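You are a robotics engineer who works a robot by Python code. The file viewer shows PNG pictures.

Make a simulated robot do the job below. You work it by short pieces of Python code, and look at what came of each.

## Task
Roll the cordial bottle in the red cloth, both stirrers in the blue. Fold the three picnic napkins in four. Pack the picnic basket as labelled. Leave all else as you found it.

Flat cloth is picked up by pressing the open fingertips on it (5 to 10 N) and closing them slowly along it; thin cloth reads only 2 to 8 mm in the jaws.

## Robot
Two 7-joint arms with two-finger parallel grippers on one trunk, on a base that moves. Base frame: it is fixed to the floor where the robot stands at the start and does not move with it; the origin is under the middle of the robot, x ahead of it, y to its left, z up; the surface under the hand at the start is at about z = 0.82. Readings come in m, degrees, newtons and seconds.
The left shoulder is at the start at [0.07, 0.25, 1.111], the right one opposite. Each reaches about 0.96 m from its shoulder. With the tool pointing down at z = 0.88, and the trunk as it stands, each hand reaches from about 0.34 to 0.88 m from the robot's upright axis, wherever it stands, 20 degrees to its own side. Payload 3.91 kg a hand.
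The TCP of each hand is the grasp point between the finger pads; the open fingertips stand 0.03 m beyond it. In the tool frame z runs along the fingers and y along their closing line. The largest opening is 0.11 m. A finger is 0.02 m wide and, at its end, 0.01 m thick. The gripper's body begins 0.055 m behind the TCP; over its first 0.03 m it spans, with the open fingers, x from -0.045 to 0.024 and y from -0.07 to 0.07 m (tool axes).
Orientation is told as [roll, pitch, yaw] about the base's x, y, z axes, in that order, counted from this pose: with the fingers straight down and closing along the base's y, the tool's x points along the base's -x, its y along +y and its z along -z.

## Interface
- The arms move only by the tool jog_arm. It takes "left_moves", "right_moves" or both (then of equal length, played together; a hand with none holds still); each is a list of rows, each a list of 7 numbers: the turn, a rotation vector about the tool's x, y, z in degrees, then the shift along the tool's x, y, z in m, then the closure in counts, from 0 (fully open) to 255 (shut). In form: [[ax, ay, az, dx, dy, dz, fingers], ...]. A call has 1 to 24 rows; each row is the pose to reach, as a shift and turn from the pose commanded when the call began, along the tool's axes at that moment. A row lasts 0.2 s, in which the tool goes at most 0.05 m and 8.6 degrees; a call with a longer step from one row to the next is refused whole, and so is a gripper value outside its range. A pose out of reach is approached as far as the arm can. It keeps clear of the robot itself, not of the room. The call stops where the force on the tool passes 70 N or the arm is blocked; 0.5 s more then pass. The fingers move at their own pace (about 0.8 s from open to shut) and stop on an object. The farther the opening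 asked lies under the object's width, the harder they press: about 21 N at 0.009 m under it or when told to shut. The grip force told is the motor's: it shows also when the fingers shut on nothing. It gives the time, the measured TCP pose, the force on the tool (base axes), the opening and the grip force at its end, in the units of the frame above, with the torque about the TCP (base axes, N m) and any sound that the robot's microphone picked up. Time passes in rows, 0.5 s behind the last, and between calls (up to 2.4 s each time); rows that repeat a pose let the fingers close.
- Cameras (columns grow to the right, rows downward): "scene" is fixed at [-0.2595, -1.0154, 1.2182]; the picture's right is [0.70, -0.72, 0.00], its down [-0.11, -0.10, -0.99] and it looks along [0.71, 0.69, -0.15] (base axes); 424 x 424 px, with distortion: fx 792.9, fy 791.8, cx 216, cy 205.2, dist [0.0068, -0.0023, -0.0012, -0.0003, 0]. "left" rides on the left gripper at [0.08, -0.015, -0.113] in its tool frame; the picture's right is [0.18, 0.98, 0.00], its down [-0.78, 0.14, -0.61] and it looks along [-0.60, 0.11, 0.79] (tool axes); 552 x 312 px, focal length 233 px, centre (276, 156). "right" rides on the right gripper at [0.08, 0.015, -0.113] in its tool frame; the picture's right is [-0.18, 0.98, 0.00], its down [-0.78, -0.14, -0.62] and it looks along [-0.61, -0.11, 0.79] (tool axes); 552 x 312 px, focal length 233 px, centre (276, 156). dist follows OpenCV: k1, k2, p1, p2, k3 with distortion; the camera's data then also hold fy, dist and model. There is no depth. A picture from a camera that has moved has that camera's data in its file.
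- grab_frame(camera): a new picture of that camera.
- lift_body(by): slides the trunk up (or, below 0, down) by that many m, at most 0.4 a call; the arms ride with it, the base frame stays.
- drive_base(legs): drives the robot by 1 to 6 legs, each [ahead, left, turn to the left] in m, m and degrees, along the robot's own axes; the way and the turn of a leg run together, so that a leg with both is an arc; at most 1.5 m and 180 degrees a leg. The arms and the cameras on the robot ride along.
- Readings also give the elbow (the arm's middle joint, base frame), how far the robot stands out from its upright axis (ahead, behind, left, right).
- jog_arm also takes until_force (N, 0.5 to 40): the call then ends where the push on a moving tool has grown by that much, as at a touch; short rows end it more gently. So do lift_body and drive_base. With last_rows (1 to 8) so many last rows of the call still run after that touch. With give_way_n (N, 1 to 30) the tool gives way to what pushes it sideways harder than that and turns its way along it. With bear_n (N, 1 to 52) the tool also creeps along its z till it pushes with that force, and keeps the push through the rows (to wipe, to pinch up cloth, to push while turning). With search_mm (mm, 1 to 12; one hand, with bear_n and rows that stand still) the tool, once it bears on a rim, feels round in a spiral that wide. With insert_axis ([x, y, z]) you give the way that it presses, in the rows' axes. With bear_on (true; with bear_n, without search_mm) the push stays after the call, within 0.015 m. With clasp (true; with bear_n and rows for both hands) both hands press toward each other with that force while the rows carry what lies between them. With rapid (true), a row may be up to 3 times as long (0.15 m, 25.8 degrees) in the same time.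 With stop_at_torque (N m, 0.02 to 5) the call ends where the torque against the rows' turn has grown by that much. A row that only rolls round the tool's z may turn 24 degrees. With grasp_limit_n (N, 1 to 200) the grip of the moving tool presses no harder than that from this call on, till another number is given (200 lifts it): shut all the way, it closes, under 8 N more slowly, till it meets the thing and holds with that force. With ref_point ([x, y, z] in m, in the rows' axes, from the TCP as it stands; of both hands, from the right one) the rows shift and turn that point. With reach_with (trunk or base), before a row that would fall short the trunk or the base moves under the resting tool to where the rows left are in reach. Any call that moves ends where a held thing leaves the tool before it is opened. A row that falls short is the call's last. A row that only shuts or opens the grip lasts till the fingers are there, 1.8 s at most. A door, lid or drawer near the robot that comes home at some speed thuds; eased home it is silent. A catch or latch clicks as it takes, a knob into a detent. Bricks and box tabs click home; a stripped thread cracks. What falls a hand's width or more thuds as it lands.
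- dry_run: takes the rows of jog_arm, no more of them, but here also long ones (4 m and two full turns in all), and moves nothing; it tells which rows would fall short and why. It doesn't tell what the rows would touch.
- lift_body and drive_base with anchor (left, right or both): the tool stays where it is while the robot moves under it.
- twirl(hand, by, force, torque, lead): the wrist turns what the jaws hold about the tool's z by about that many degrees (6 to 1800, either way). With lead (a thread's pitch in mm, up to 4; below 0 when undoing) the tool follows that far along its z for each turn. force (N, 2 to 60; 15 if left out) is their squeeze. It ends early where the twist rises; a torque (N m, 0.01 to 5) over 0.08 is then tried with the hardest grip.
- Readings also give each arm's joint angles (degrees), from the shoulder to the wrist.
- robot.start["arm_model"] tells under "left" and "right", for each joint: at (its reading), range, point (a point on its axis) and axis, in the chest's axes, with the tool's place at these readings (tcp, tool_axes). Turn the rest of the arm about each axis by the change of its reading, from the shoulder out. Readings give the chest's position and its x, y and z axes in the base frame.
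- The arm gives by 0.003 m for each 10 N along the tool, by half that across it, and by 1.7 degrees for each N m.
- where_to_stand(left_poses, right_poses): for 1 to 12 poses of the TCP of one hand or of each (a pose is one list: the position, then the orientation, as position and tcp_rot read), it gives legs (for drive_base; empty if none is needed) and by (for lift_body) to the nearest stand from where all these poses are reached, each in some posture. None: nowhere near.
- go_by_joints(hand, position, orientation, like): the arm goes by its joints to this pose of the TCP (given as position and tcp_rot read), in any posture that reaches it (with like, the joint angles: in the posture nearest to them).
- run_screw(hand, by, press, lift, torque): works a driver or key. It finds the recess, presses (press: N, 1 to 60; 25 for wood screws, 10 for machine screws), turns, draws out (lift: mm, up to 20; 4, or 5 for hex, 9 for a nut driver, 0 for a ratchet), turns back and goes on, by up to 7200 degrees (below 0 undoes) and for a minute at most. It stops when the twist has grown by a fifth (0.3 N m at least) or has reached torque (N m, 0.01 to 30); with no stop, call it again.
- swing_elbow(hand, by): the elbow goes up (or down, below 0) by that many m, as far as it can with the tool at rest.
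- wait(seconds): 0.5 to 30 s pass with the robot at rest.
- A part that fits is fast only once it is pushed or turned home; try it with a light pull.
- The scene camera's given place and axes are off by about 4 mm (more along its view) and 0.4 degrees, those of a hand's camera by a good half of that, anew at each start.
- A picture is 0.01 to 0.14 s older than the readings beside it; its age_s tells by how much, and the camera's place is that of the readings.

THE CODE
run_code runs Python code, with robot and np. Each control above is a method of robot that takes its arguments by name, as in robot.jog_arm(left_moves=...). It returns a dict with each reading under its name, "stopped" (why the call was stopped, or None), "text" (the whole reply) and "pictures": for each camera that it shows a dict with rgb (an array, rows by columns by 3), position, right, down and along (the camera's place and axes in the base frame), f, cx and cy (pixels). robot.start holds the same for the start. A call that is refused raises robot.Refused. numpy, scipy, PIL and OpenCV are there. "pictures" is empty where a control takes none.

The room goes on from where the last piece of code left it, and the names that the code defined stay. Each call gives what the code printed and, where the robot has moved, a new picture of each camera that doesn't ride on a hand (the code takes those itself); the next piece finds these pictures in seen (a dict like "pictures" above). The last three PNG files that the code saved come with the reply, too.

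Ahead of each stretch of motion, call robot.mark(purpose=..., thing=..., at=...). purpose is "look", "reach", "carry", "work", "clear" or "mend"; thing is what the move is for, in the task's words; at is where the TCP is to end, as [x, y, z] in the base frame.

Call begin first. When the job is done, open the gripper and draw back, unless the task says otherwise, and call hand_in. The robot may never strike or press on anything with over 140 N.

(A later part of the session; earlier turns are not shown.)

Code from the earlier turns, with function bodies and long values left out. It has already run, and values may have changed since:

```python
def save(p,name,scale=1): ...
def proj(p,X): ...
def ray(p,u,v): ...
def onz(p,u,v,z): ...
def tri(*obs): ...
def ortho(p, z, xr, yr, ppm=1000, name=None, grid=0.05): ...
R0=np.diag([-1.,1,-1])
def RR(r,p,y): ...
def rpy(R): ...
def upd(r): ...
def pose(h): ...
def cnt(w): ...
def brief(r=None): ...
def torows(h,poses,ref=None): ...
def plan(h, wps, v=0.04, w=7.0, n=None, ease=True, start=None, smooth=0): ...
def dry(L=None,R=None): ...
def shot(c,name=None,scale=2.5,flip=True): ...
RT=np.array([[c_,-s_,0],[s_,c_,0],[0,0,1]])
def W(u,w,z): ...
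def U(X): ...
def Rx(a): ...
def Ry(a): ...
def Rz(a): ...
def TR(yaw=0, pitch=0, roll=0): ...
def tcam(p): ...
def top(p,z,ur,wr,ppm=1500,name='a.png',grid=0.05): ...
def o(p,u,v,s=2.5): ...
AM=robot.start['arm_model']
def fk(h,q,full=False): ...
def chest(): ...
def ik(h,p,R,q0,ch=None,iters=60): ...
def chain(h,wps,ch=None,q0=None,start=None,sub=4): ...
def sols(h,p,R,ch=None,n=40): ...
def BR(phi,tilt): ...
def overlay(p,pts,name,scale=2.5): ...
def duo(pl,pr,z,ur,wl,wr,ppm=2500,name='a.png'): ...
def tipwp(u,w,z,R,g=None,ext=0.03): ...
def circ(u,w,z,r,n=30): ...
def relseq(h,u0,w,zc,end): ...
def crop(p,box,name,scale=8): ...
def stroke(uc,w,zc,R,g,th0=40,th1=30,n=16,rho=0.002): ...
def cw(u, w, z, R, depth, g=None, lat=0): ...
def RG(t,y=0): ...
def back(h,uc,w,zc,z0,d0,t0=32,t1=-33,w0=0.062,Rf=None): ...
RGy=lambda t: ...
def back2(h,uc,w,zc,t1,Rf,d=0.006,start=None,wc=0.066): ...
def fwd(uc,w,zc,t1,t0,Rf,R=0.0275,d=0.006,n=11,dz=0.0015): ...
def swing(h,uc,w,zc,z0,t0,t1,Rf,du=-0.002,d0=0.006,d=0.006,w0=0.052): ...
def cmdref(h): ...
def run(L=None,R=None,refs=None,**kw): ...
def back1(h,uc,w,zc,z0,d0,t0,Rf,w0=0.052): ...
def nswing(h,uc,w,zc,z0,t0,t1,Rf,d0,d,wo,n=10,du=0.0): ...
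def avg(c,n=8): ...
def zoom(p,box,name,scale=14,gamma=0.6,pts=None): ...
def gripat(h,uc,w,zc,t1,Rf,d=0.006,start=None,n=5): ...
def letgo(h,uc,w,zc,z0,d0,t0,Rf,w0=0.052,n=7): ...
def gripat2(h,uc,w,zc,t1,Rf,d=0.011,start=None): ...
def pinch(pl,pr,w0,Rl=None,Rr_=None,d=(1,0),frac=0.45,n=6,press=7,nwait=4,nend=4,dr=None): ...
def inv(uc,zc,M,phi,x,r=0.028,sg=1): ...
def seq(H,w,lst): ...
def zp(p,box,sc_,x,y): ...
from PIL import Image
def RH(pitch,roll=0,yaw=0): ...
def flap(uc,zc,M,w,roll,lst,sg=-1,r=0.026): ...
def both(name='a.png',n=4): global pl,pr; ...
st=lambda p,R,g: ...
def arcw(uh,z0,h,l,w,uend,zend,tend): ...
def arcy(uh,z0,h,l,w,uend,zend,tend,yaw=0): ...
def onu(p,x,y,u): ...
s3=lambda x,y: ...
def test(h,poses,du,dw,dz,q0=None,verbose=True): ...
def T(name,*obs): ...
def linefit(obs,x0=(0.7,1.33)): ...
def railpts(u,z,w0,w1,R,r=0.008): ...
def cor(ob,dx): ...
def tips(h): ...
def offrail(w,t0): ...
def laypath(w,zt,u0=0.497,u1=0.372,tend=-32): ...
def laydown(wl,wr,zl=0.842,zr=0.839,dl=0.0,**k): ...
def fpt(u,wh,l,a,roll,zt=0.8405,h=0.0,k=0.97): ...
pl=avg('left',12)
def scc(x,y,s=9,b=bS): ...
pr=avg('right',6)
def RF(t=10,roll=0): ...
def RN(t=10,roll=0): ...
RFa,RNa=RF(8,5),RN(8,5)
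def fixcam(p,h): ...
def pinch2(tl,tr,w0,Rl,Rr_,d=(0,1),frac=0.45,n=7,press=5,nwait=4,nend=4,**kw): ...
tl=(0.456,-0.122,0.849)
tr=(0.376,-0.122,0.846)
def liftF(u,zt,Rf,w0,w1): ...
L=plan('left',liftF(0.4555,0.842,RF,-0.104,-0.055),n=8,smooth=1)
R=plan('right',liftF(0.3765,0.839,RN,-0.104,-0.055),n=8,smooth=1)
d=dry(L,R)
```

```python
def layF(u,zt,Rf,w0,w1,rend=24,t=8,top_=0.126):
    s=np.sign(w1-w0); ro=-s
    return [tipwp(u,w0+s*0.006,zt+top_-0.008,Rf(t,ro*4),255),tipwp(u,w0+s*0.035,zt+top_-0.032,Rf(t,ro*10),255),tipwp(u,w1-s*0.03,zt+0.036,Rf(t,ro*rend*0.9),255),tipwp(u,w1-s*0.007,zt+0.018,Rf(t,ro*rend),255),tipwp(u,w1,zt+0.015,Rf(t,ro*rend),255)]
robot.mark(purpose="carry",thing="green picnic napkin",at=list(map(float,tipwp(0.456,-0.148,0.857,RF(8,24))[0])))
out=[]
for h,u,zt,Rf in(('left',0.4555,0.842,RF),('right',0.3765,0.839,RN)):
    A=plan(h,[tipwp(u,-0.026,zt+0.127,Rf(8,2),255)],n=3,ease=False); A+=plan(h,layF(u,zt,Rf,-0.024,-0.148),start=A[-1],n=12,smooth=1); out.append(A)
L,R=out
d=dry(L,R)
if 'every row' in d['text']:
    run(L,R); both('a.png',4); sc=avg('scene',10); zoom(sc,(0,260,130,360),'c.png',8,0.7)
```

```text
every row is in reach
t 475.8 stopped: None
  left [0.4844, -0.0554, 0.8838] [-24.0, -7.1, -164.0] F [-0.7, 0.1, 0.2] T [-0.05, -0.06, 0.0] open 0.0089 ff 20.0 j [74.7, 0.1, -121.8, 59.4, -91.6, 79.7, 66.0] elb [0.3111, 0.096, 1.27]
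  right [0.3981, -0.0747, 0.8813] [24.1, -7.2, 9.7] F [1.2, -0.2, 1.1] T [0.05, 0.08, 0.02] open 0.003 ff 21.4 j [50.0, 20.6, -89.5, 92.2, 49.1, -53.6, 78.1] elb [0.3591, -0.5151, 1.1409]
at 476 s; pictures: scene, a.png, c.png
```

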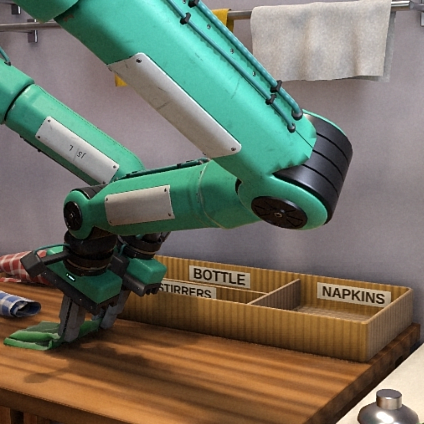

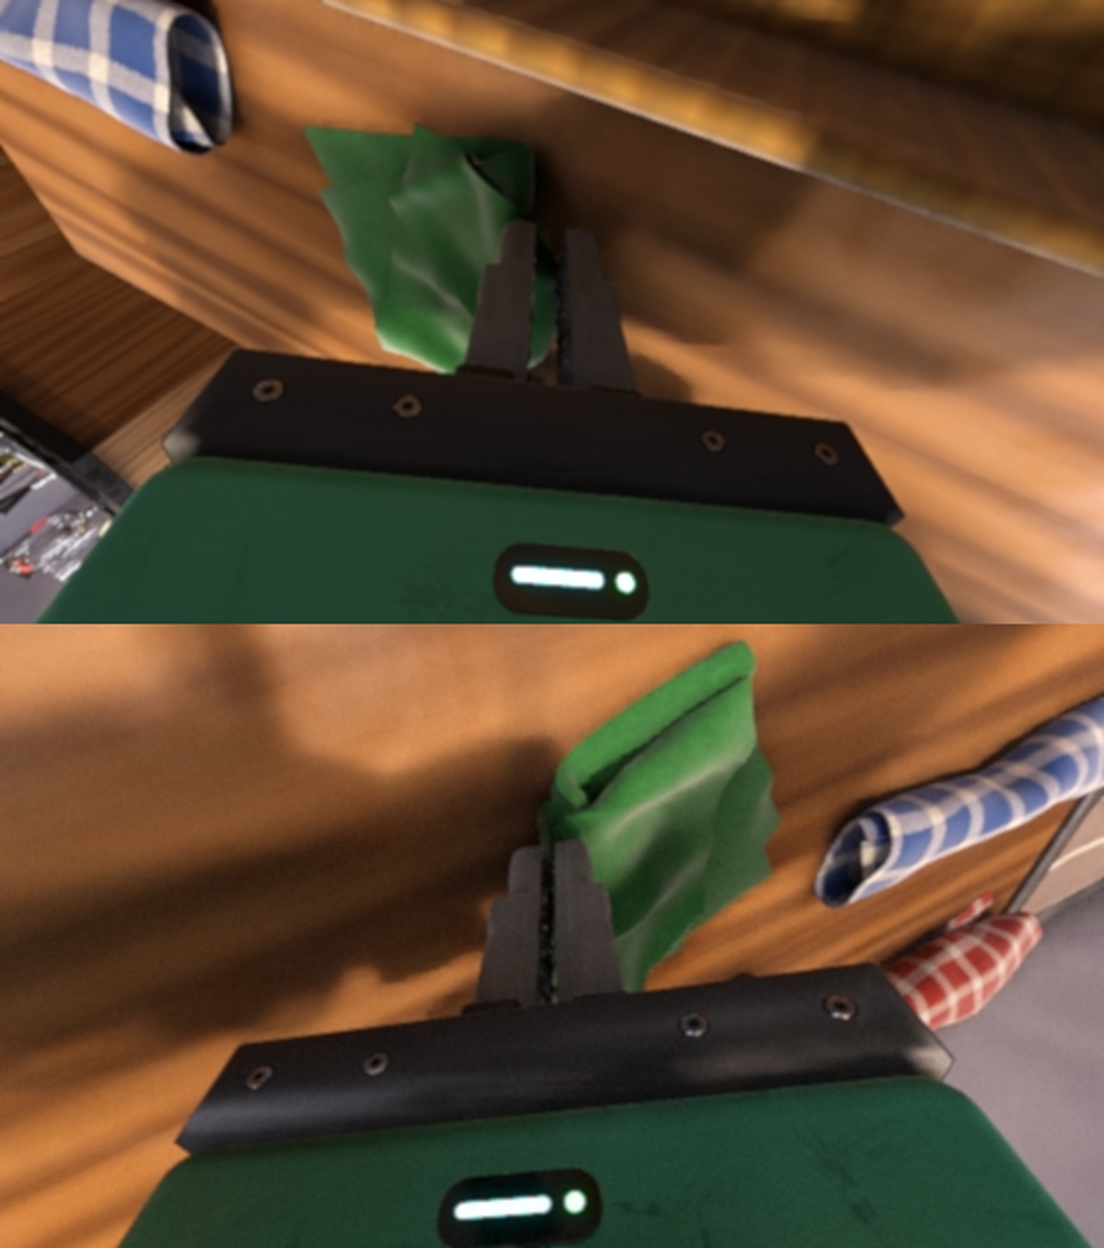

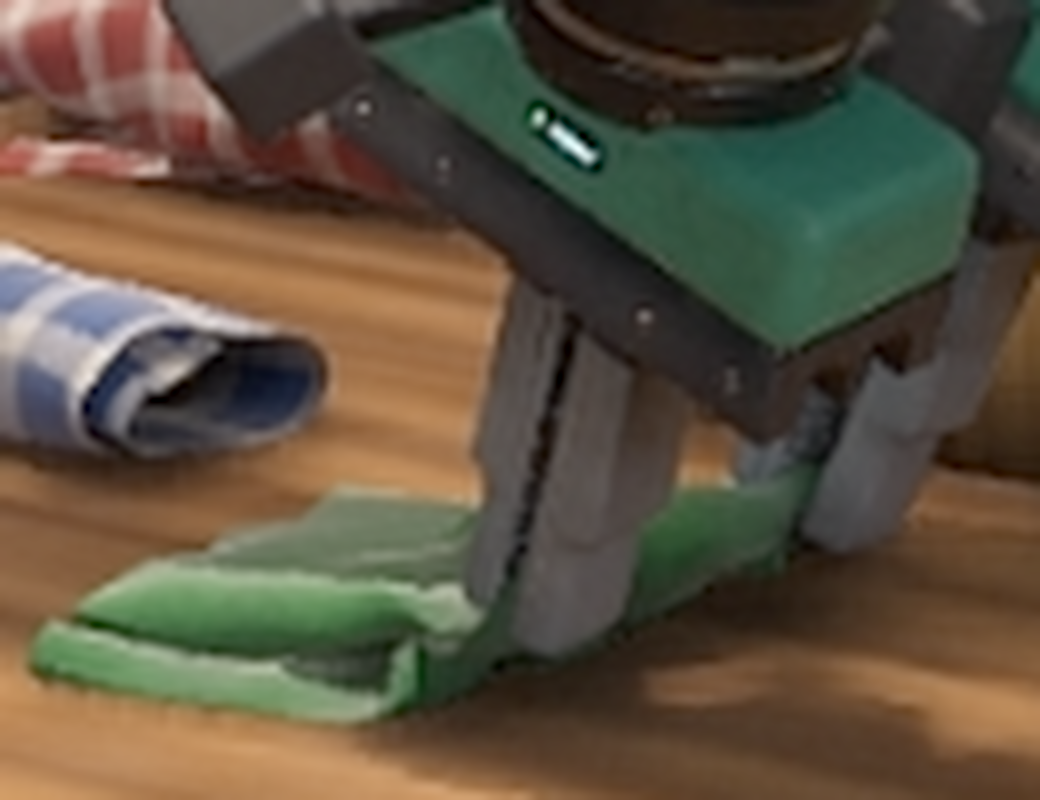

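```python
robot.mark(purpose="clear",thing="green picnic napkin",at=list(map(float,tipwp(0.47,-0.15,0.94,RF(8))[0])))
out=[]
for h,u,zt,Rf,g,du in(('left',0.4555,0.842,RF,0.019,0.012),('right',0.3765,0.839,RN,0.014,-0.012)):
    A=[tipwp(u,-0.148,zt+0.015,Rf(8,24),cnt(g))]
    A+=plan(h,[tipwp(u,-0.160,zt+0.019,Rf(8,24),cnt(g)),tipwp(u,-0.178,zt+0.034,Rf(8,22),cnt(g))],start=A[-1],n=4,ease=False)
    A+=plan(h,[tipwp(u+du*0.5,-0.175,zt+0.07,Rf(8,12),cnt(0.03)),tipwp(u+du,-0.15,zt+0.10,Rf(8,0),cnt(0.04))],start=A[-1],n=5,smooth=1); out.append(A)
L,R=out
d=dry(L,R)
if 'every row' in d['text']:
    run(L,R); both('a.png',6); sc=avg('scene',10); zoom(sc,(0,290,130,360),'c.png',9,0.7)
    duo(fixcam(pl,'left'),fixcam(pr,'right'),0.845,(0.32,0.51),(-0.20,-0.02),(-0.20,-0.02),3300,'b.png')
```

```text
every row is in reach
t 478.4 stopped: None
  left [0.4931, -0.0421, 0.9725] [-0.1, -8.0, -167.6] F [-0.5, -0.4, 0.0] T [0.05, -0.08, 0.0] open 0.0383 ff 0.1 j [81.0, 17.1, -110.6, 77.9, -86.8, 69.3, 59.9] elb [0.284, 0.2082, 1.3181]
  right [0.3845, -0.0662, 0.969] [0.0, -8.2, 12.3] F [0.6, -0.4, -0.1] T [0.07, 0.1, 0.0] open 0.0413 ff 0.1 j [62.1, 11.0, -93.0, 96.2, 53.3, -84.9, 88.6] elb [0.4009, -0.4378, 1.1999]
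at 478 s; pictures: scene, a.png, c.png, b.png
```

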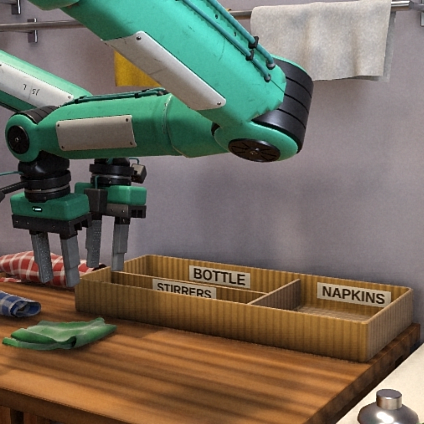

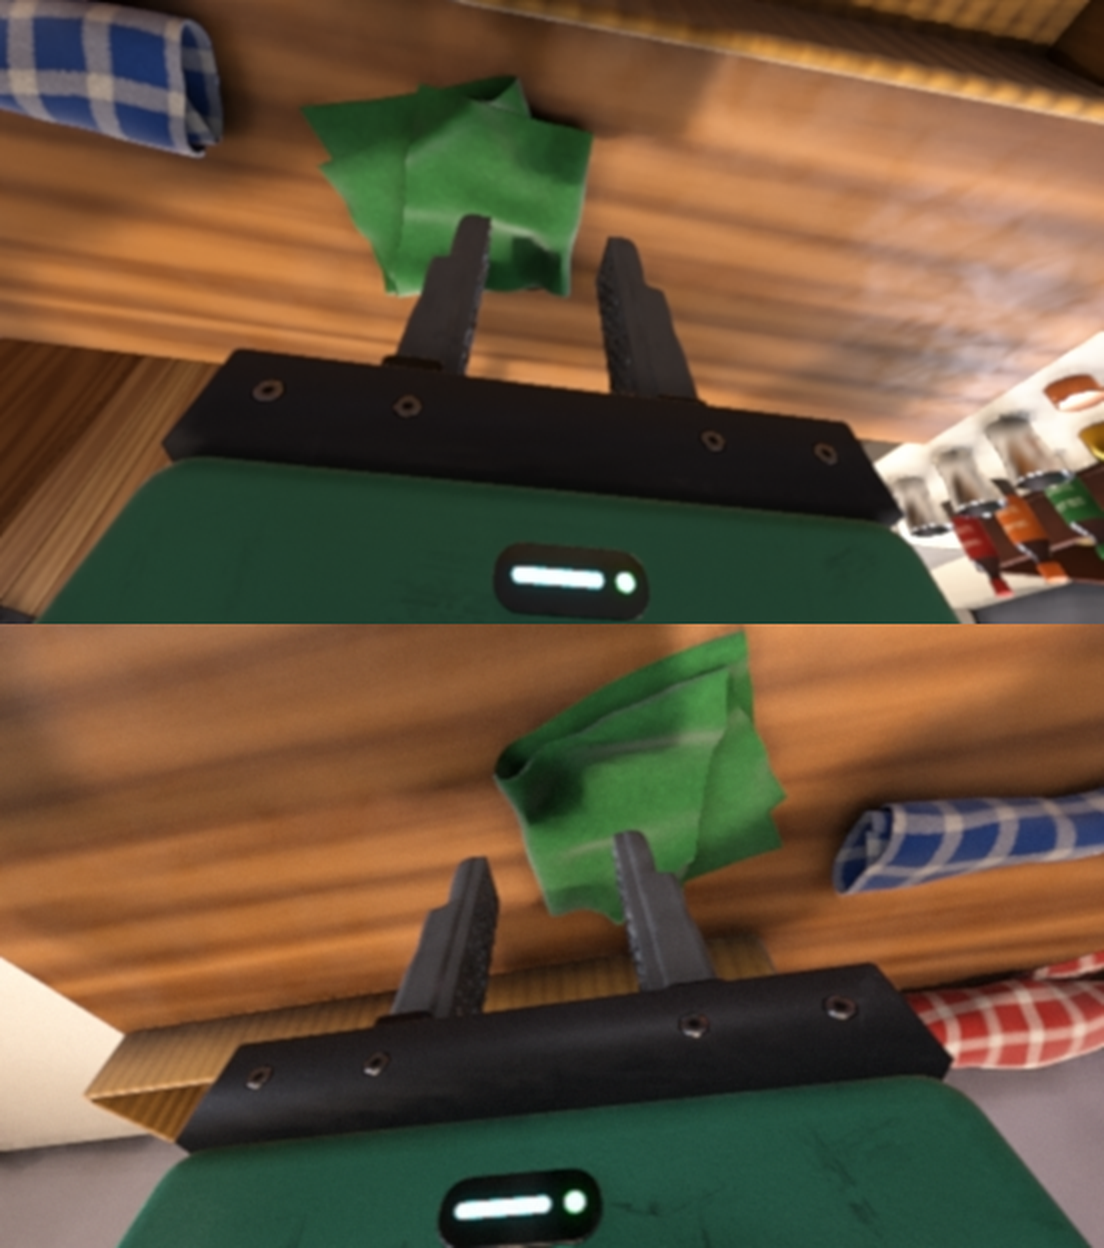

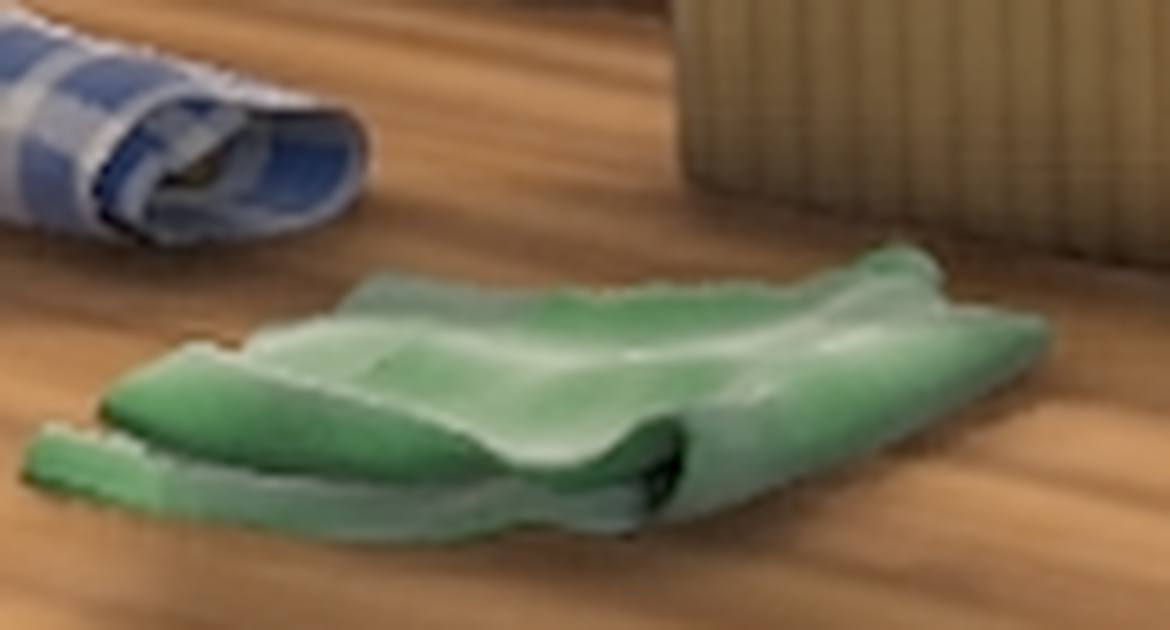

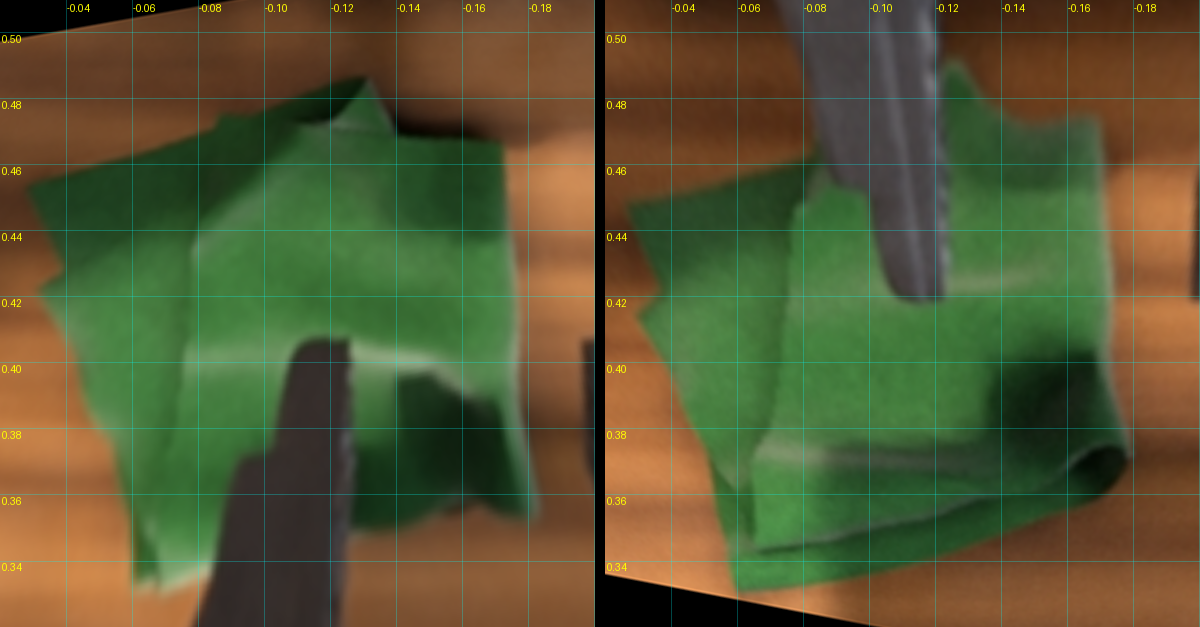

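```python
plH,prH=pl,pr
zoom(plH,(400,140,552,312),'a.png',6,0.8)
st=robot.start['pictures']
Image.fromarray(np.vstack([st['left']['rgb'],st['right']['rgb']]).astype(np.uint8)).resize((1104,1248),Image.LANCZOS).save('b.png')
for nm,x,y in[('counter edge a',895,470),('counter edge b',1100,335),('glass1 base',915,480),('glass3 base',1010,418),('table front',920,443)]:
    print(nm,[U(onz(plH,x/2,y/2,z)).round(3) for z in(0.84,0.80,0.7)])
print(U(np.array(plH['position'])))
```

```text
counter edge a [array([ 0.165, -0.569,  0.84 ]), array([ 0.095, -0.644,  0.8  ]), array([-0.078, -0.83 ,  0.7  ])]
counter edge b [array([ 0.384, -0.565,  0.84 ]), array([ 0.353, -0.638,  0.8  ]), array([ 0.274, -0.822,  0.7  ])]
glass1 base [array([ 0.148, -0.606,  0.84 ]), array([ 0.076, -0.687,  0.8  ]), array([-0.104, -0.888,  0.7  ])]
glass3 base [array([ 0.276, -0.598,  0.84 ]), array([ 0.226, -0.677,  0.8  ]), array([ 0.101, -0.874,  0.7  ])]
table front [array([ 0.22 , -0.554,  0.84 ]), array([ 0.161, -0.625,  0.8  ]), array([ 0.012, -0.804,  0.7  ])]
[ 0.5673 -0.1372  1.0727]
at 478 s; pictures: a.png, b.png
```

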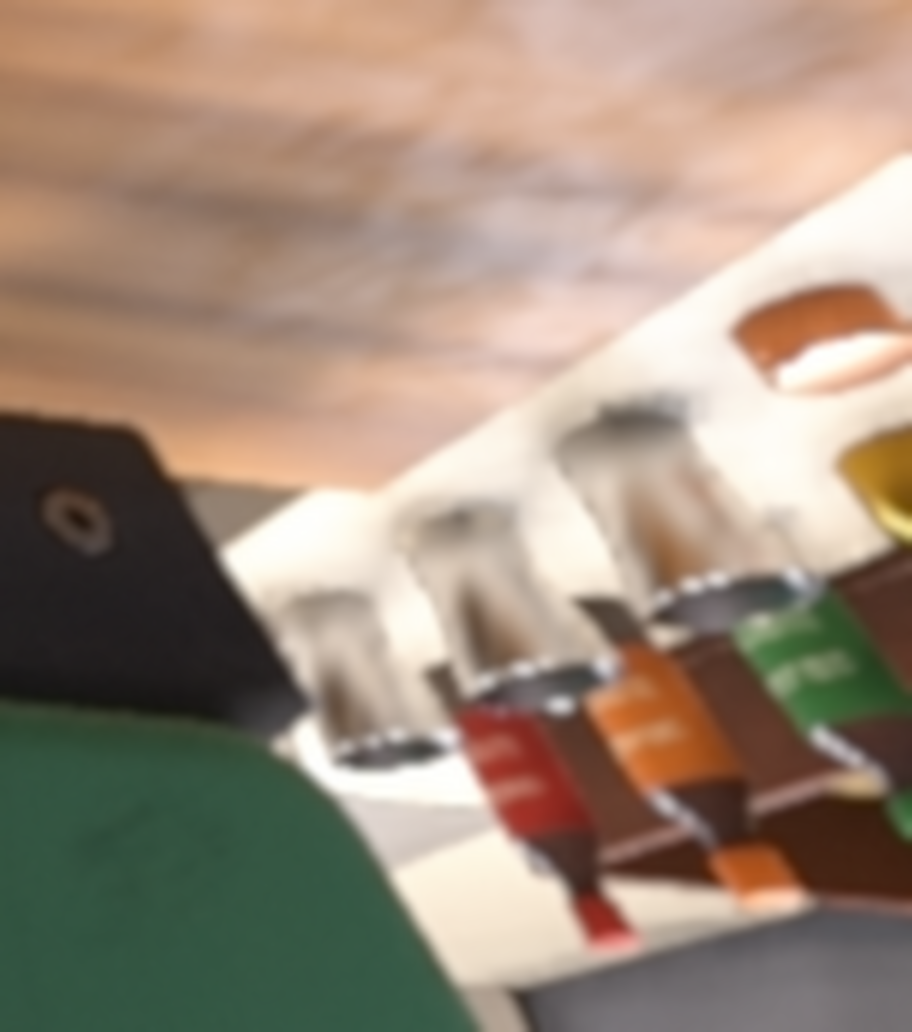

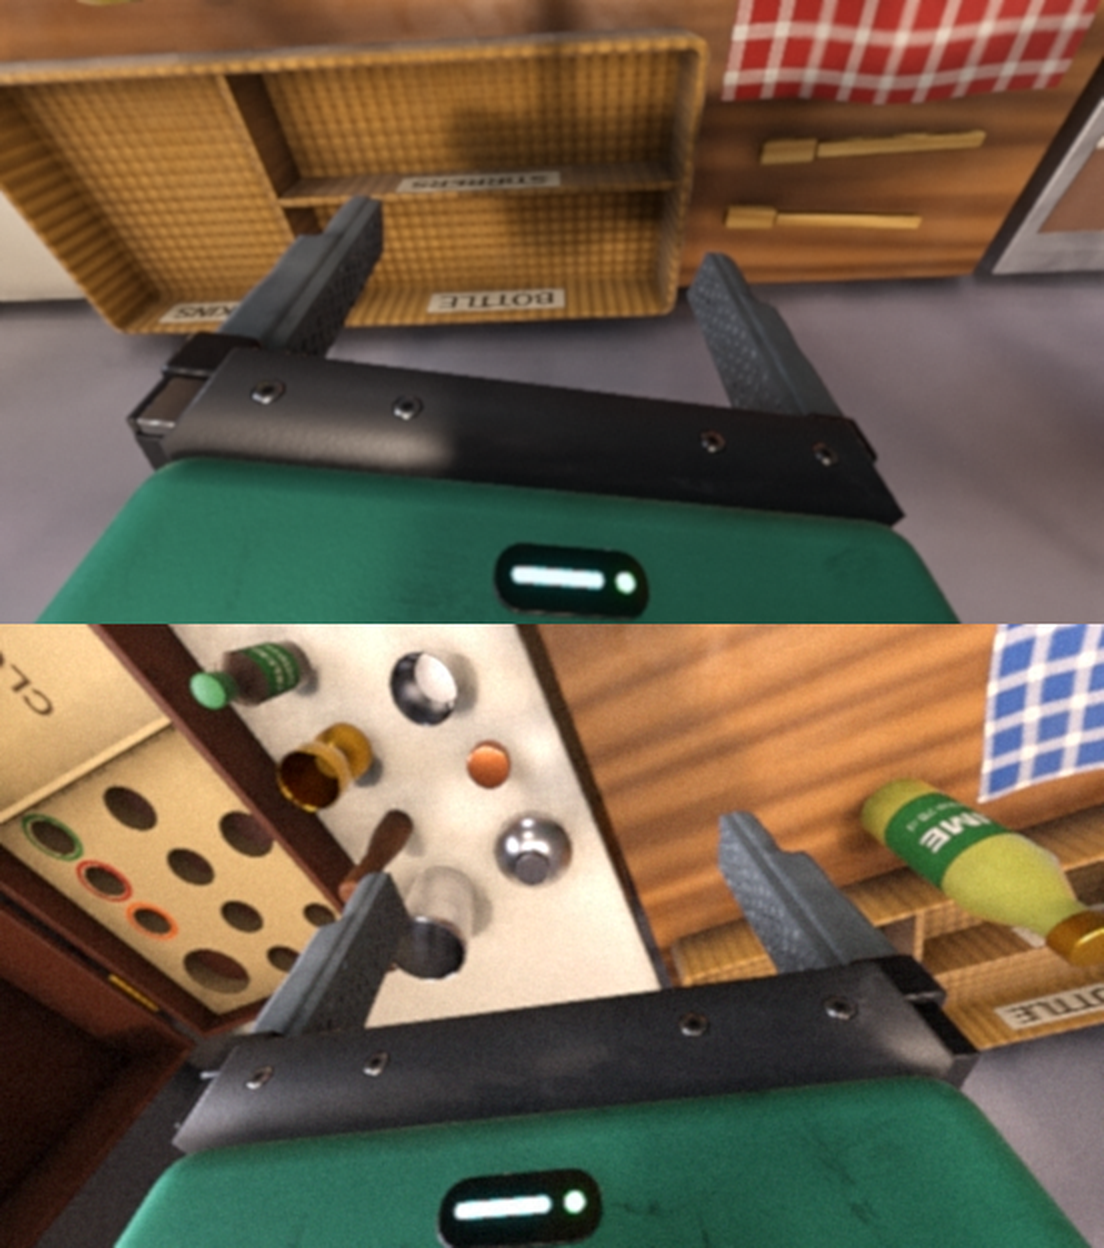

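```python
def BL(pitch,roll=-8): return TR(270,pitch,0) if roll==0 else RT@Ry(pitch)@Rx(roll)@Rz(270)@R0
def BRr(pitch,roll=8): return RT@Ry(pitch)@Rx(roll)@Rz(90)@R0
def tp(u,w,z,R): return tipwp(u,w,z,R)[:2]
tasks={'left':[tp(0.5,-0.04,1.3,RH(-30)),tp(0.685,-0.04,1.34,RH(-35)),tp(0.685,-0.31,1.34,RH(-35)),tp(0.62,-0.31,1.45,RH(-28)),tp(0.5,-0.2,1.1,RH(-20)),tp(0.372,-0.2,0.855,RH(-20)),tp(0.455,-0.29,0.93,TR(135,0,0)),tp(0.455,-0.29,0.845,RF(8)),tp(0.53,-0.36,1.02,TR(225,-5,0)),tp(0.70,-0.415,1.02,BL(-15)),tp(0.70,-0.415,0.965,BL(-15)),tp(0.575,-0.415,0.865,BL(-22))],
 'right':[tp(0.5,-0.22,1.3,RH(-30)),tp(0.685,-0.22,1.34,RH(-35)),tp(0.685,-0.49,1.34,RH(-35)),tp(0.62,-0.49,1.45,RH(-28)),tp(0.5,-0.38,1.1,RH(-20)),tp(0.372,-0.38,0.855,RH(-20)),tp(0.375,-0.29,0.93,TR(45,-5,0)),tp(0.375,-0.29,0.845,RN(8)),tp(0.48,-0.42,1.02,TR(45,-5,0)),tp(0.70,-0.495,1.02,BRr(-15)),tp(0.70,-0.495,0.965,BRr(-15)),tp(0.575,-0.495,0.865,BRr(-22))]}
q0s={'left':[110,40,-105,100,-100,72,-25],'right':[100,12,-100,90,75,-76,-5]}
def evalstand(u,w,hd,z,verbose=False):
    ch=(W(u,w,z),RT@Rz(hd)); worst=[]
    for h in('left','right'):
        q=np.array(q0s[h],float); rg=np.array(AM[h]['range'])
        for p,R in tasks[h]:
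            q,e,a,el=ik(h,p,R,q,ch,iters=40); m=np.minimum(q-rg[:,0],rg[:,1]-q)
            worst.append((e*1000+a,m.min(),h,int(m.argmin())+1))
            if verbose: print(h,U(p).round(2),'%.1f'%(e*1000+a),q.round(0),el.round(2))
    return max(x[0] for x in worst),min(worst,key=lambda x:x[1])[1:]
for u in(-0.08,-0.05,-0.02):
    for hd in(-6,-12,-18):
        for z in(1.30,1.385):
            e,m=evalstand(u,-0.24,hd,z); print(u,hd,z,round(e,1),round(m[0]),m[1:])
```

```text
-0.08 -6 1.3 0.0 10 ('left', 7)
-0.08 -6 1.385 0.0 4 ('left', 2)
-0.08 -12 1.3 0.0 9 ('left', 7)
-0.08 -12 1.385 0.0 9 ('left', 7)
-0.08 -18 1.3 0.0 2 ('right', 2)
-0.08 -18 1.385 0.0 6 ('right', 2)
-0.05 -6 1.3 0.0 9 ('left', 7)
-0.05 -6 1.385 0.0 9 ('left', 7)
-0.05 -12 1.3 0.0 8 ('left', 7)
-0.05 -12 1.385 0.0 8 ('left', 7)
-0.05 -18 1.3 0.0 7 ('right', 2)
-0.05 -18 1.385 0.0 6 ('left', 4)
-0.02 -6 1.3 0.0 8 ('left', 7)
-0.02 -6 1.385 0.0 7 ('left', 7)
-0.02 -12 1.3 0.0 7 ('left', 7)
-0.02 -12 1.385 0.0 6 ('left', 4)
-0.02 -18 1.3 0.0 7 ('left', 7)
-0.02 -18 1.385 0.0 2 ('left', 4)
at 478 s; pictures: none, as the robot has not moved
```

```python
evalstand(-0.06,-0.24,-7,1.34,True); print(); evalstand(-0.06,-0.24,-3,1.32,True)
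```

```text
left [ 0.48 -0.04  1.33] 0.0 [120.  59. -99. 126. -96.  86. -17.] [0.27 0.31 1.45]
left [ 0.67 -0.04  1.36] 0.0 [ 114.   47.  -97.   94. -101.   79.  -35.] [0.33 0.25 1.45]
left [ 0.67 -0.31  1.36] 0.0 [ 113.   13.  -98.   75. -100.   80.  -20.] [0.41 0.03 1.49]
left [ 0.61 -0.31  1.48] 0.0 [125.  11. -98.  72. -82.  89. -24.] [0.37 0.02 1.57]
left [ 0.49 -0.2   1.13] 0.0 [ 100.   33. -107.  117. -108.   77.    4.] [0.4  0.16 1.4 ]
left [ 0.36 -0.2   0.88] 0.0 [  69.   28. -116.  118. -145.   77.   24.] [0.39 0.13 1.2 ]
left [ 0.46 -0.29  0.96] 0.0 [  73.   19.  -98.   96. -107.   79.   42.] [0.42 0.07 1.23]
left [ 0.46 -0.29  0.87] 0.0 [  65.   16.  -97.   83. -105.   76.   76.] [0.4  0.05 1.17]
left [ 0.53 -0.36  1.05] 0.0 [  82.    9.  -94.   83. -102.   83.  126.] [ 0.43 -0.    1.28]
left [ 0.69 -0.41  1.05] 0.0 [  79.   -4.  -87.   45. -108.   70.  146.] [ 0.42 -0.09  1.27]
left [ 0.69 -0.41  0.99] 0.0 [  75.   -6.  -88.   40. -110.   65.  144.] [ 0.41 -0.1   1.24]
left [ 0.56 -0.41  0.89] 0.0 [  53.    2.  -77.   69. -147.   72.  163.] [ 0.36 -0.04  1.1 ]
right [ 0.49 -0.22  1.33] 0.0 [116.  10. -95. 101.  85. -82.  -4.] [ 0.33 -0.58  1.52]
right [ 0.67 -0.22  1.36] 0.0 [110.   1. -94.  66.  80. -77. -29.] [ 0.35 -0.52  1.48]
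right [ 0.67 -0.49  1.36] 0.0 [108.  32. -91.  81.  80. -75. -45.] [ 0.28 -0.73  1.45]
right [ 0.61 -0.49  1.48] 0.0 [120.  31. -92.  79.  95. -88. -49.] [ 0.25 -0.72  1.52]
right [ 0.49 -0.38  1.13] 0.0 [  95.   31. -101.  112.   71.  -75.  -12.] [ 0.3  -0.72  1.37]
right [ 0.36 -0.38  0.88] 0.0 [  61.   33. -106.  116.   32.  -74.    0.] [ 0.25 -0.73  1.17]
right [ 0.37 -0.29  0.96] 0.0 [ 65.  20. -94. 111.  59. -86.  40.] [ 0.3  -0.66  1.18]
right [ 0.37 -0.29  0.87] 0.0 [ 54.  20. -93. 104.  45. -83.  81.] [ 0.27 -0.65  1.11]
right [ 0.48 -0.42  1.05] 0.0 [ 80.  34. -93. 105.  75. -82.  20.] [ 0.28 -0.74  1.28]
right [ 0.69 -0.5   1.05] 0.0 [ 79.  26. -87.  63.  81. -67. -61.] [ 0.32 -0.69  1.27]
right [ 0.69 -0.5   0.99] 0.0 [ 73.  24. -85.  59.  78. -64. -63.] [ 0.31 -0.68  1.24]
right [ 0.56 -0.5   0.89] 0.0 [ 60.  38. -88.  87.  55. -52. -41.] [ 0.23 -0.76  1.18]

left [ 0.48 -0.04  1.33] 0.0 [121.  53. -98. 122. -93.  85. -18.] [0.26 0.3  1.45]
left [ 0.67 -0.04  1.36] 0.0 [115.  40. -97.  89. -99.  78. -37.] [0.32 0.24 1.45]
left [ 0.67 -0.31  1.36] 0.0 [114.   7. -97.  69. -98.  80. -24.] [0.39 0.02 1.48]
left [ 0.61 -0.31  1.48] 0.0 [126.   5. -97.  64. -81.  89. -29.] [0.34 0.01 1.55]
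left [ 0.49 -0.2   1.13] 0.0 [ 102.   28. -107.  114. -104.   76.    2.] [0.38 0.16 1.39]
left [ 0.36 -0.2   0.88] 0.0 [  72.   24. -116.  118. -142.   77.   22.] [0.38 0.13 1.2 ]
left [ 0.46 -0.29  0.96] 0.0 [  76.   15.  -99.   94. -104.   79.   40.] [0.4  0.07 1.22]
left [ 0.46 -0.29  0.87] 0.0 [  67.   12.  -98.   81. -102.   77.   75.] [0.39 0.05 1.17]
left [ 0.53 -0.36  1.05] 0.0 [ 84.   4. -95.  79. -99.  83. 124.] [ 0.42 -0.    1.28]
left [ 0.69 -0.41  1.05] 0.0 [  82.  -11.  -89.   37. -104.   70.  142.] [ 0.4  -0.11  1.26]
left [ 0.69 -0.41  0.99] 0.0 [  77.  -13.  -90.   32. -105.   65.  140.] [ 0.39 -0.12  1.24]
left [ 0.56 -0.41  0.89] 0.0 [  57.   -2.  -80.   67. -143.   71.  162.] [ 0.35 -0.04  1.1 ]
right [ 0.49 -0.22  1.33] 0.0 [119.  14. -95. 103.  88. -83.  -3.] [ 0.33 -0.59  1.51]
right [ 0.67 -0.22  1.36] 0.0 [113.   6. -95.  69.  81. -79. -28.] [ 0.36 -0.53  1.47]
right [ 0.67 -0.49  1.36] 0.0 [111.  37. -92.  84.  81. -77. -45.] [ 0.29 -0.73  1.44]
right [ 0.61 -0.49  1.48] 0.0 [124.  36. -93.  80.  96. -90. -48.] [ 0.26 -0.72  1.51]
right [ 0.49 -0.38  1.13] 0.0 [  98.   36. -102.  115.   73.  -77.  -11.] [ 0.31 -0.73  1.36]
right [ 0.36 -0.38  0.88] 0.0 [  63.   38. -106.  121.   33.  -76.    4.] [ 0.27 -0.73  1.17]
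right [ 0.37 -0.29  0.96] 0.0 [ 68.  25. -94. 115.  61. -86.  44.] [ 0.33 -0.66  1.18]
right [ 0.37 -0.29  0.87] 0.0 [ 57.  24. -94. 109.  47. -83.  86.] [ 0.3  -0.65  1.12]
right [ 0.48 -0.42  1.05] 0.0 [ 82.  40. -93. 109.  77. -82.  22.] [ 0.3  -0.75  1.28]
right [ 0.69 -0.5   1.05] 0.0 [ 81.  33. -87.  69.  82. -68. -58.] [ 0.32 -0.71  1.27]
right [ 0.69 -0.5   0.99] 0.0 [ 75.  32. -85.  66.  79. -65. -59.] [ 0.32 -0.7   1.23]
right [ 0.56 -0.5   0.89] 0.0 [ 61.  45. -88.  92.  56. -53. -38.] [ 0.24 -0.77  1.18]
at 478 s; pictures: none, as the robot has not moved
```

```python
Ra=TR(12)
tA=(0.357,-0.086,0.848)
robot.mark(purpose="mend",thing="green picnic napkin",at=list(map(float,tipwp(*tA,Ra)[0])))
L=plan('left',[(W(0.48,-0.06,1.02),TR(160,4,0),cnt(0.035)),(W(0.42,0.08,1.02),RH(0,0,10),cnt(0.03))],n=13,smooth=1)
R=plan('right',[tipwp(0.357,-0.10,0.90,TR(8,-3,0),cnt(0.032)),tipwp(0.357,-0.086,0.87,Ra,cnt(0.03)),tipwp(*tA,Ra,cnt(0.03))],n=13,smooth=1)
d=dry(L,R)
if 'every row' in d['text']:
    run(L,R); pr0=avg('right',4)
    pinch2(None,tA,0.03,None,Ra,d=(0.21,-0.98),press=3,n=6,nwait=4)
    pr=avg('right',4); Image.fromarray(np.vstack([pr0['rgb'],pr['rgb']]).astype(np.uint8)).resize((1104,1248),Image.LANCZOS).save('a.png')
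    sc=avg('scene',10); zoom(sc,(0,290,130,360),'c.png',9,0.7); print(tips('right'))
```

```text
every row is in reach
t 482.4 stopped: None
  left [0.392, 0.1701, 1.0203] [0.1, 0.0, 113.0] F [0.1, -0.3, 0.2] T [0.05, 0.01, 0.01] open 0.0294 ff 0.1 j [89.3, 50.7, -115.9, 104.0, -97.4, 64.5, -25.0] elb [0.1271, 0.376, 1.3741]
  right [0.3665, -0.0061, 0.877] [-0.3, 0.2, 25.0] F [0.5, -0.2, 0.0] T [0.05, 0.1, -0.01] open 0.03 ff 0.1 j [56.4, -0.3, -95.7, 74.3, 58.3, -77.1, 68.1] elb [0.365, -0.366, 1.1641]
t 485.3 stopped: None
  left [0.3917, 0.1697, 1.0195] [0.1, 0.0, 112.9] F [-0.3, -0.1, 0.4] T [0.02, -0.03, 0.0] open 0.0294 ff 0.1 j [89.3, 50.6, -115.9, 103.9, -97.4, 64.5, -24.9] elb [0.128, 0.375, 1.3739]
  right [0.3733, -0.0177, 0.87] [0.3, 0.0, 24.6] F [0.3, 0.4, 3.0] T [0.08, 0.12, -0.01] open 0.0 ff 0.6 j [55.9, 1.5, -95.5, 75.0, 57.7, -76.0, 67.5] elb [0.367, -0.3791, 1.16]
[ 0.3602 -0.0992  0.84  ]
at 485 s; pictures: scene, a.png, c.png
```

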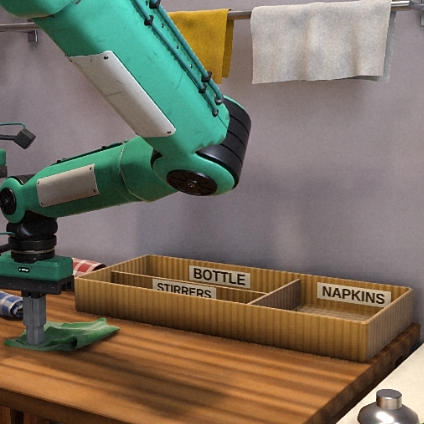

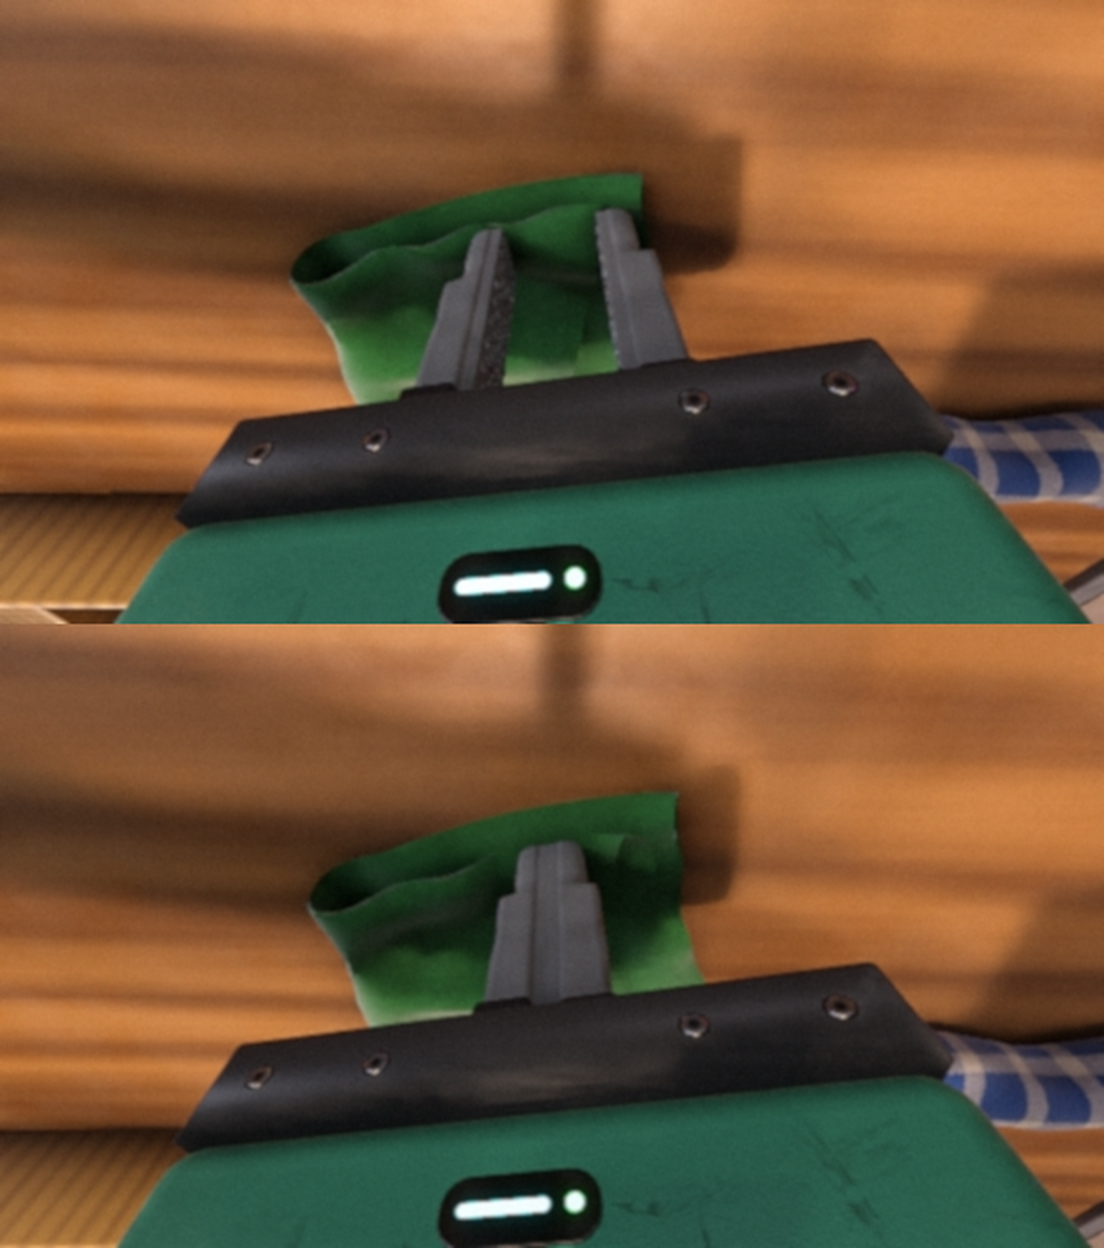

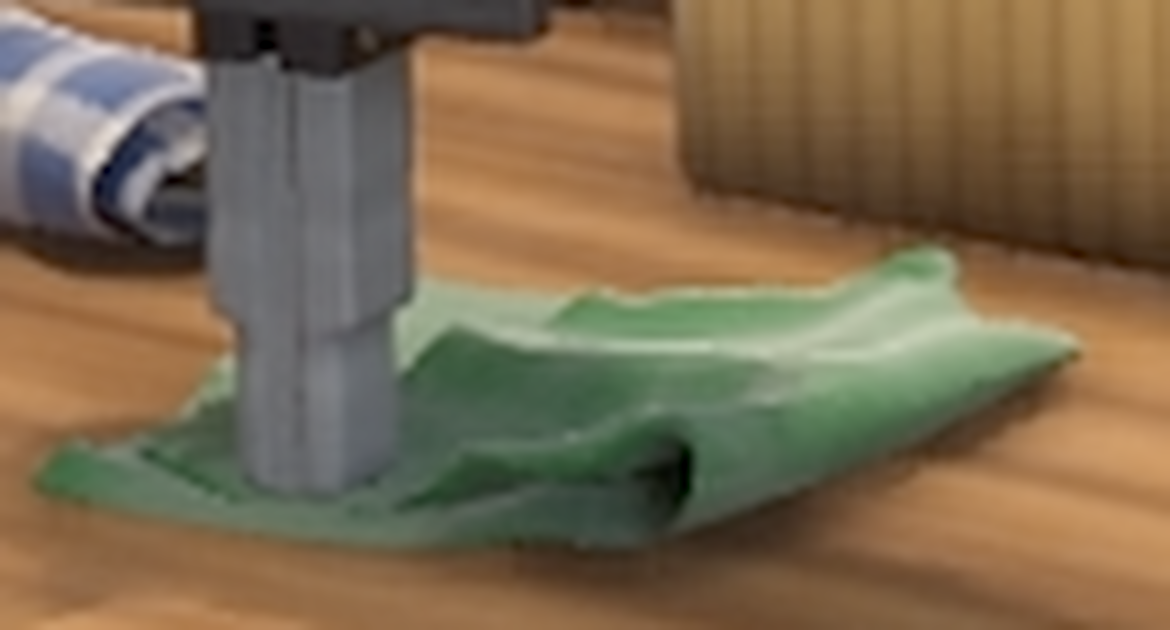

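```python
pr=avg('right',12); zoom(pr,(140,60,380,210),'a.png',5,0.5)
top(fixcam(pr,'right'),0.842,(0.31,0.45),(-0.20,-0.02),5000,'b.png',0.01)
```

```text
at 485 s; pictures: a.png, b.png
```

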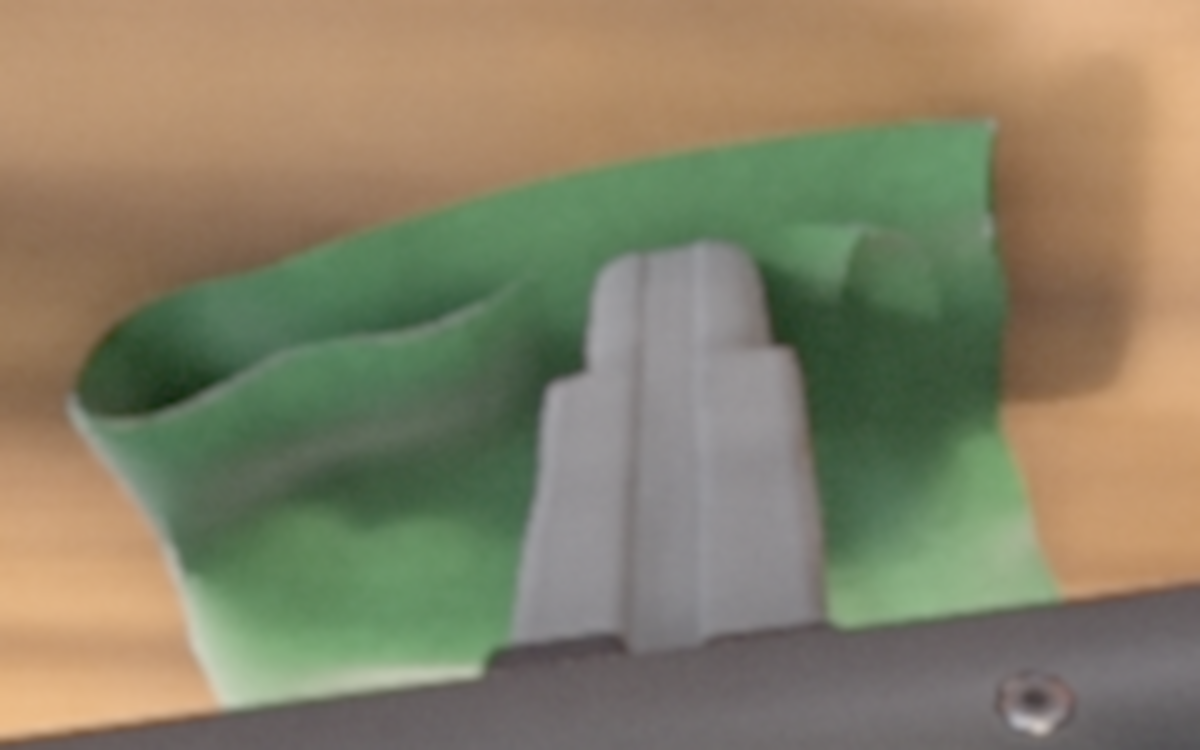

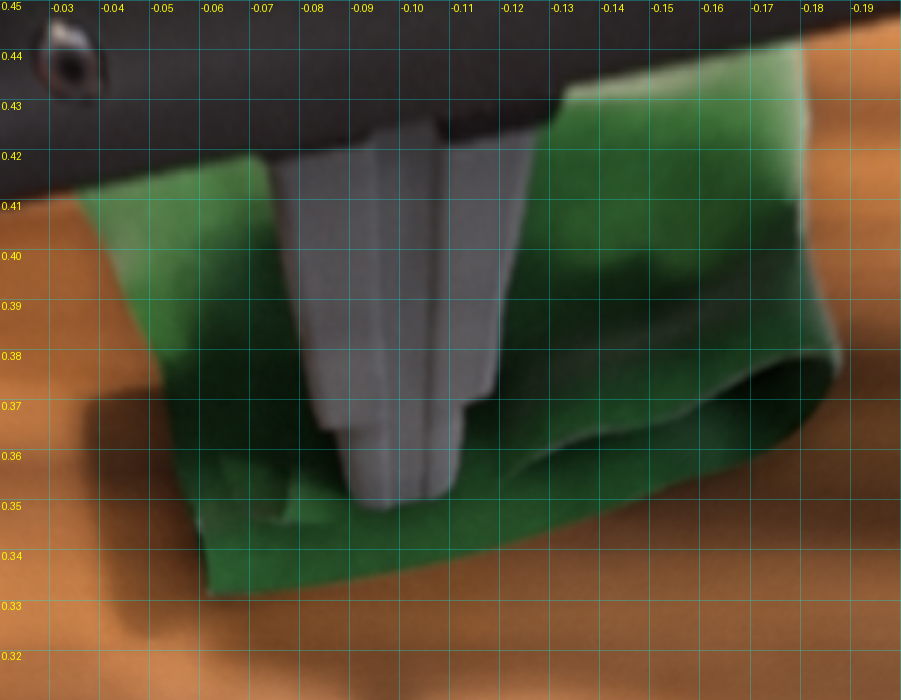

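```python
tA=(0.3615,-0.1025,0.843)
R=[tipwp(0.3605,-0.100,0.849,Ra,255),tipwp(0.361,-0.101,0.856,Ra,cnt(0.02)),tipwp(0.3615,-0.1025,0.858,Ra,cnt(0.04)),tipwp(0.3615,-0.1025,0.853,Ra,cnt(0.04)),tipwp(*tA,Ra,cnt(0.04))]
run(None,R); pr0=avg('right',4)
pinch2(None,tA,0.04,None,Ra,d=(0.21,-0.98),press=8,n=8,nwait=4,frac=0.3)
pr=avg('right',4); Image.fromarray(np.vstack([pr0['rgb'],pr['rgb']]).astype(np.uint8)).resize((1104,1248),Image.LANCZOS).save('a.png')
sc=avg('scene',10); zoom(sc,(0,290,130,360),'c.png',9,0.7); print(tips('right'))
```

```text
t 486.8 stopped: None
  left [0.3919, 0.1698, 1.0196] [0.1, 0.0, 113.0] F [-0.1, -0.1, 0.3] T [0.01, -0.01, 0.01] open 0.0294 ff 0.1 j [89.3, 50.6, -115.9, 104.0, -97.5, 64.5, -24.9] elb [0.128, 0.375, 1.3739]
  right [0.3755, -0.02, 0.8728] [-0.1, 0.0, 24.6] F [0.7, -0.3, 0.2] T [0.04, 0.1, 0.0] open 0.0399 ff 0.1 j [55.9, 1.8, -95.1, 75.4, 57.6, -76.7, 67.4] elb [0.3671, -0.3801, 1.16]
t 490.2 stopped: None
  left [0.3917, 0.1697, 1.0196] [0.1, 0.0, 113.0] F [-0.1, -0.3, 0.1] T [0.04, -0.02, 0.0] open 0.0294 ff 0.1 j [89.2, 50.5, -115.9, 103.9, -97.4, 64.5, -24.9] elb [0.128, 0.375, 1.3739]
  right [0.3793, -0.0312, 0.8703] [0.1, -0.3, 24.8] F [-0.7, 1.5, 9.7] T [0.1, 0.15, 0.0] open 0.0079 ff 10.5 j [55.6, 3.5, -94.9, 76.6, 57.0, -76.2, 67.0] elb [0.3691, -0.3921, 1.159]
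[ 0.3633 -0.1137  0.8403]
at 490 s; pictures: scene, a.png, c.png
```

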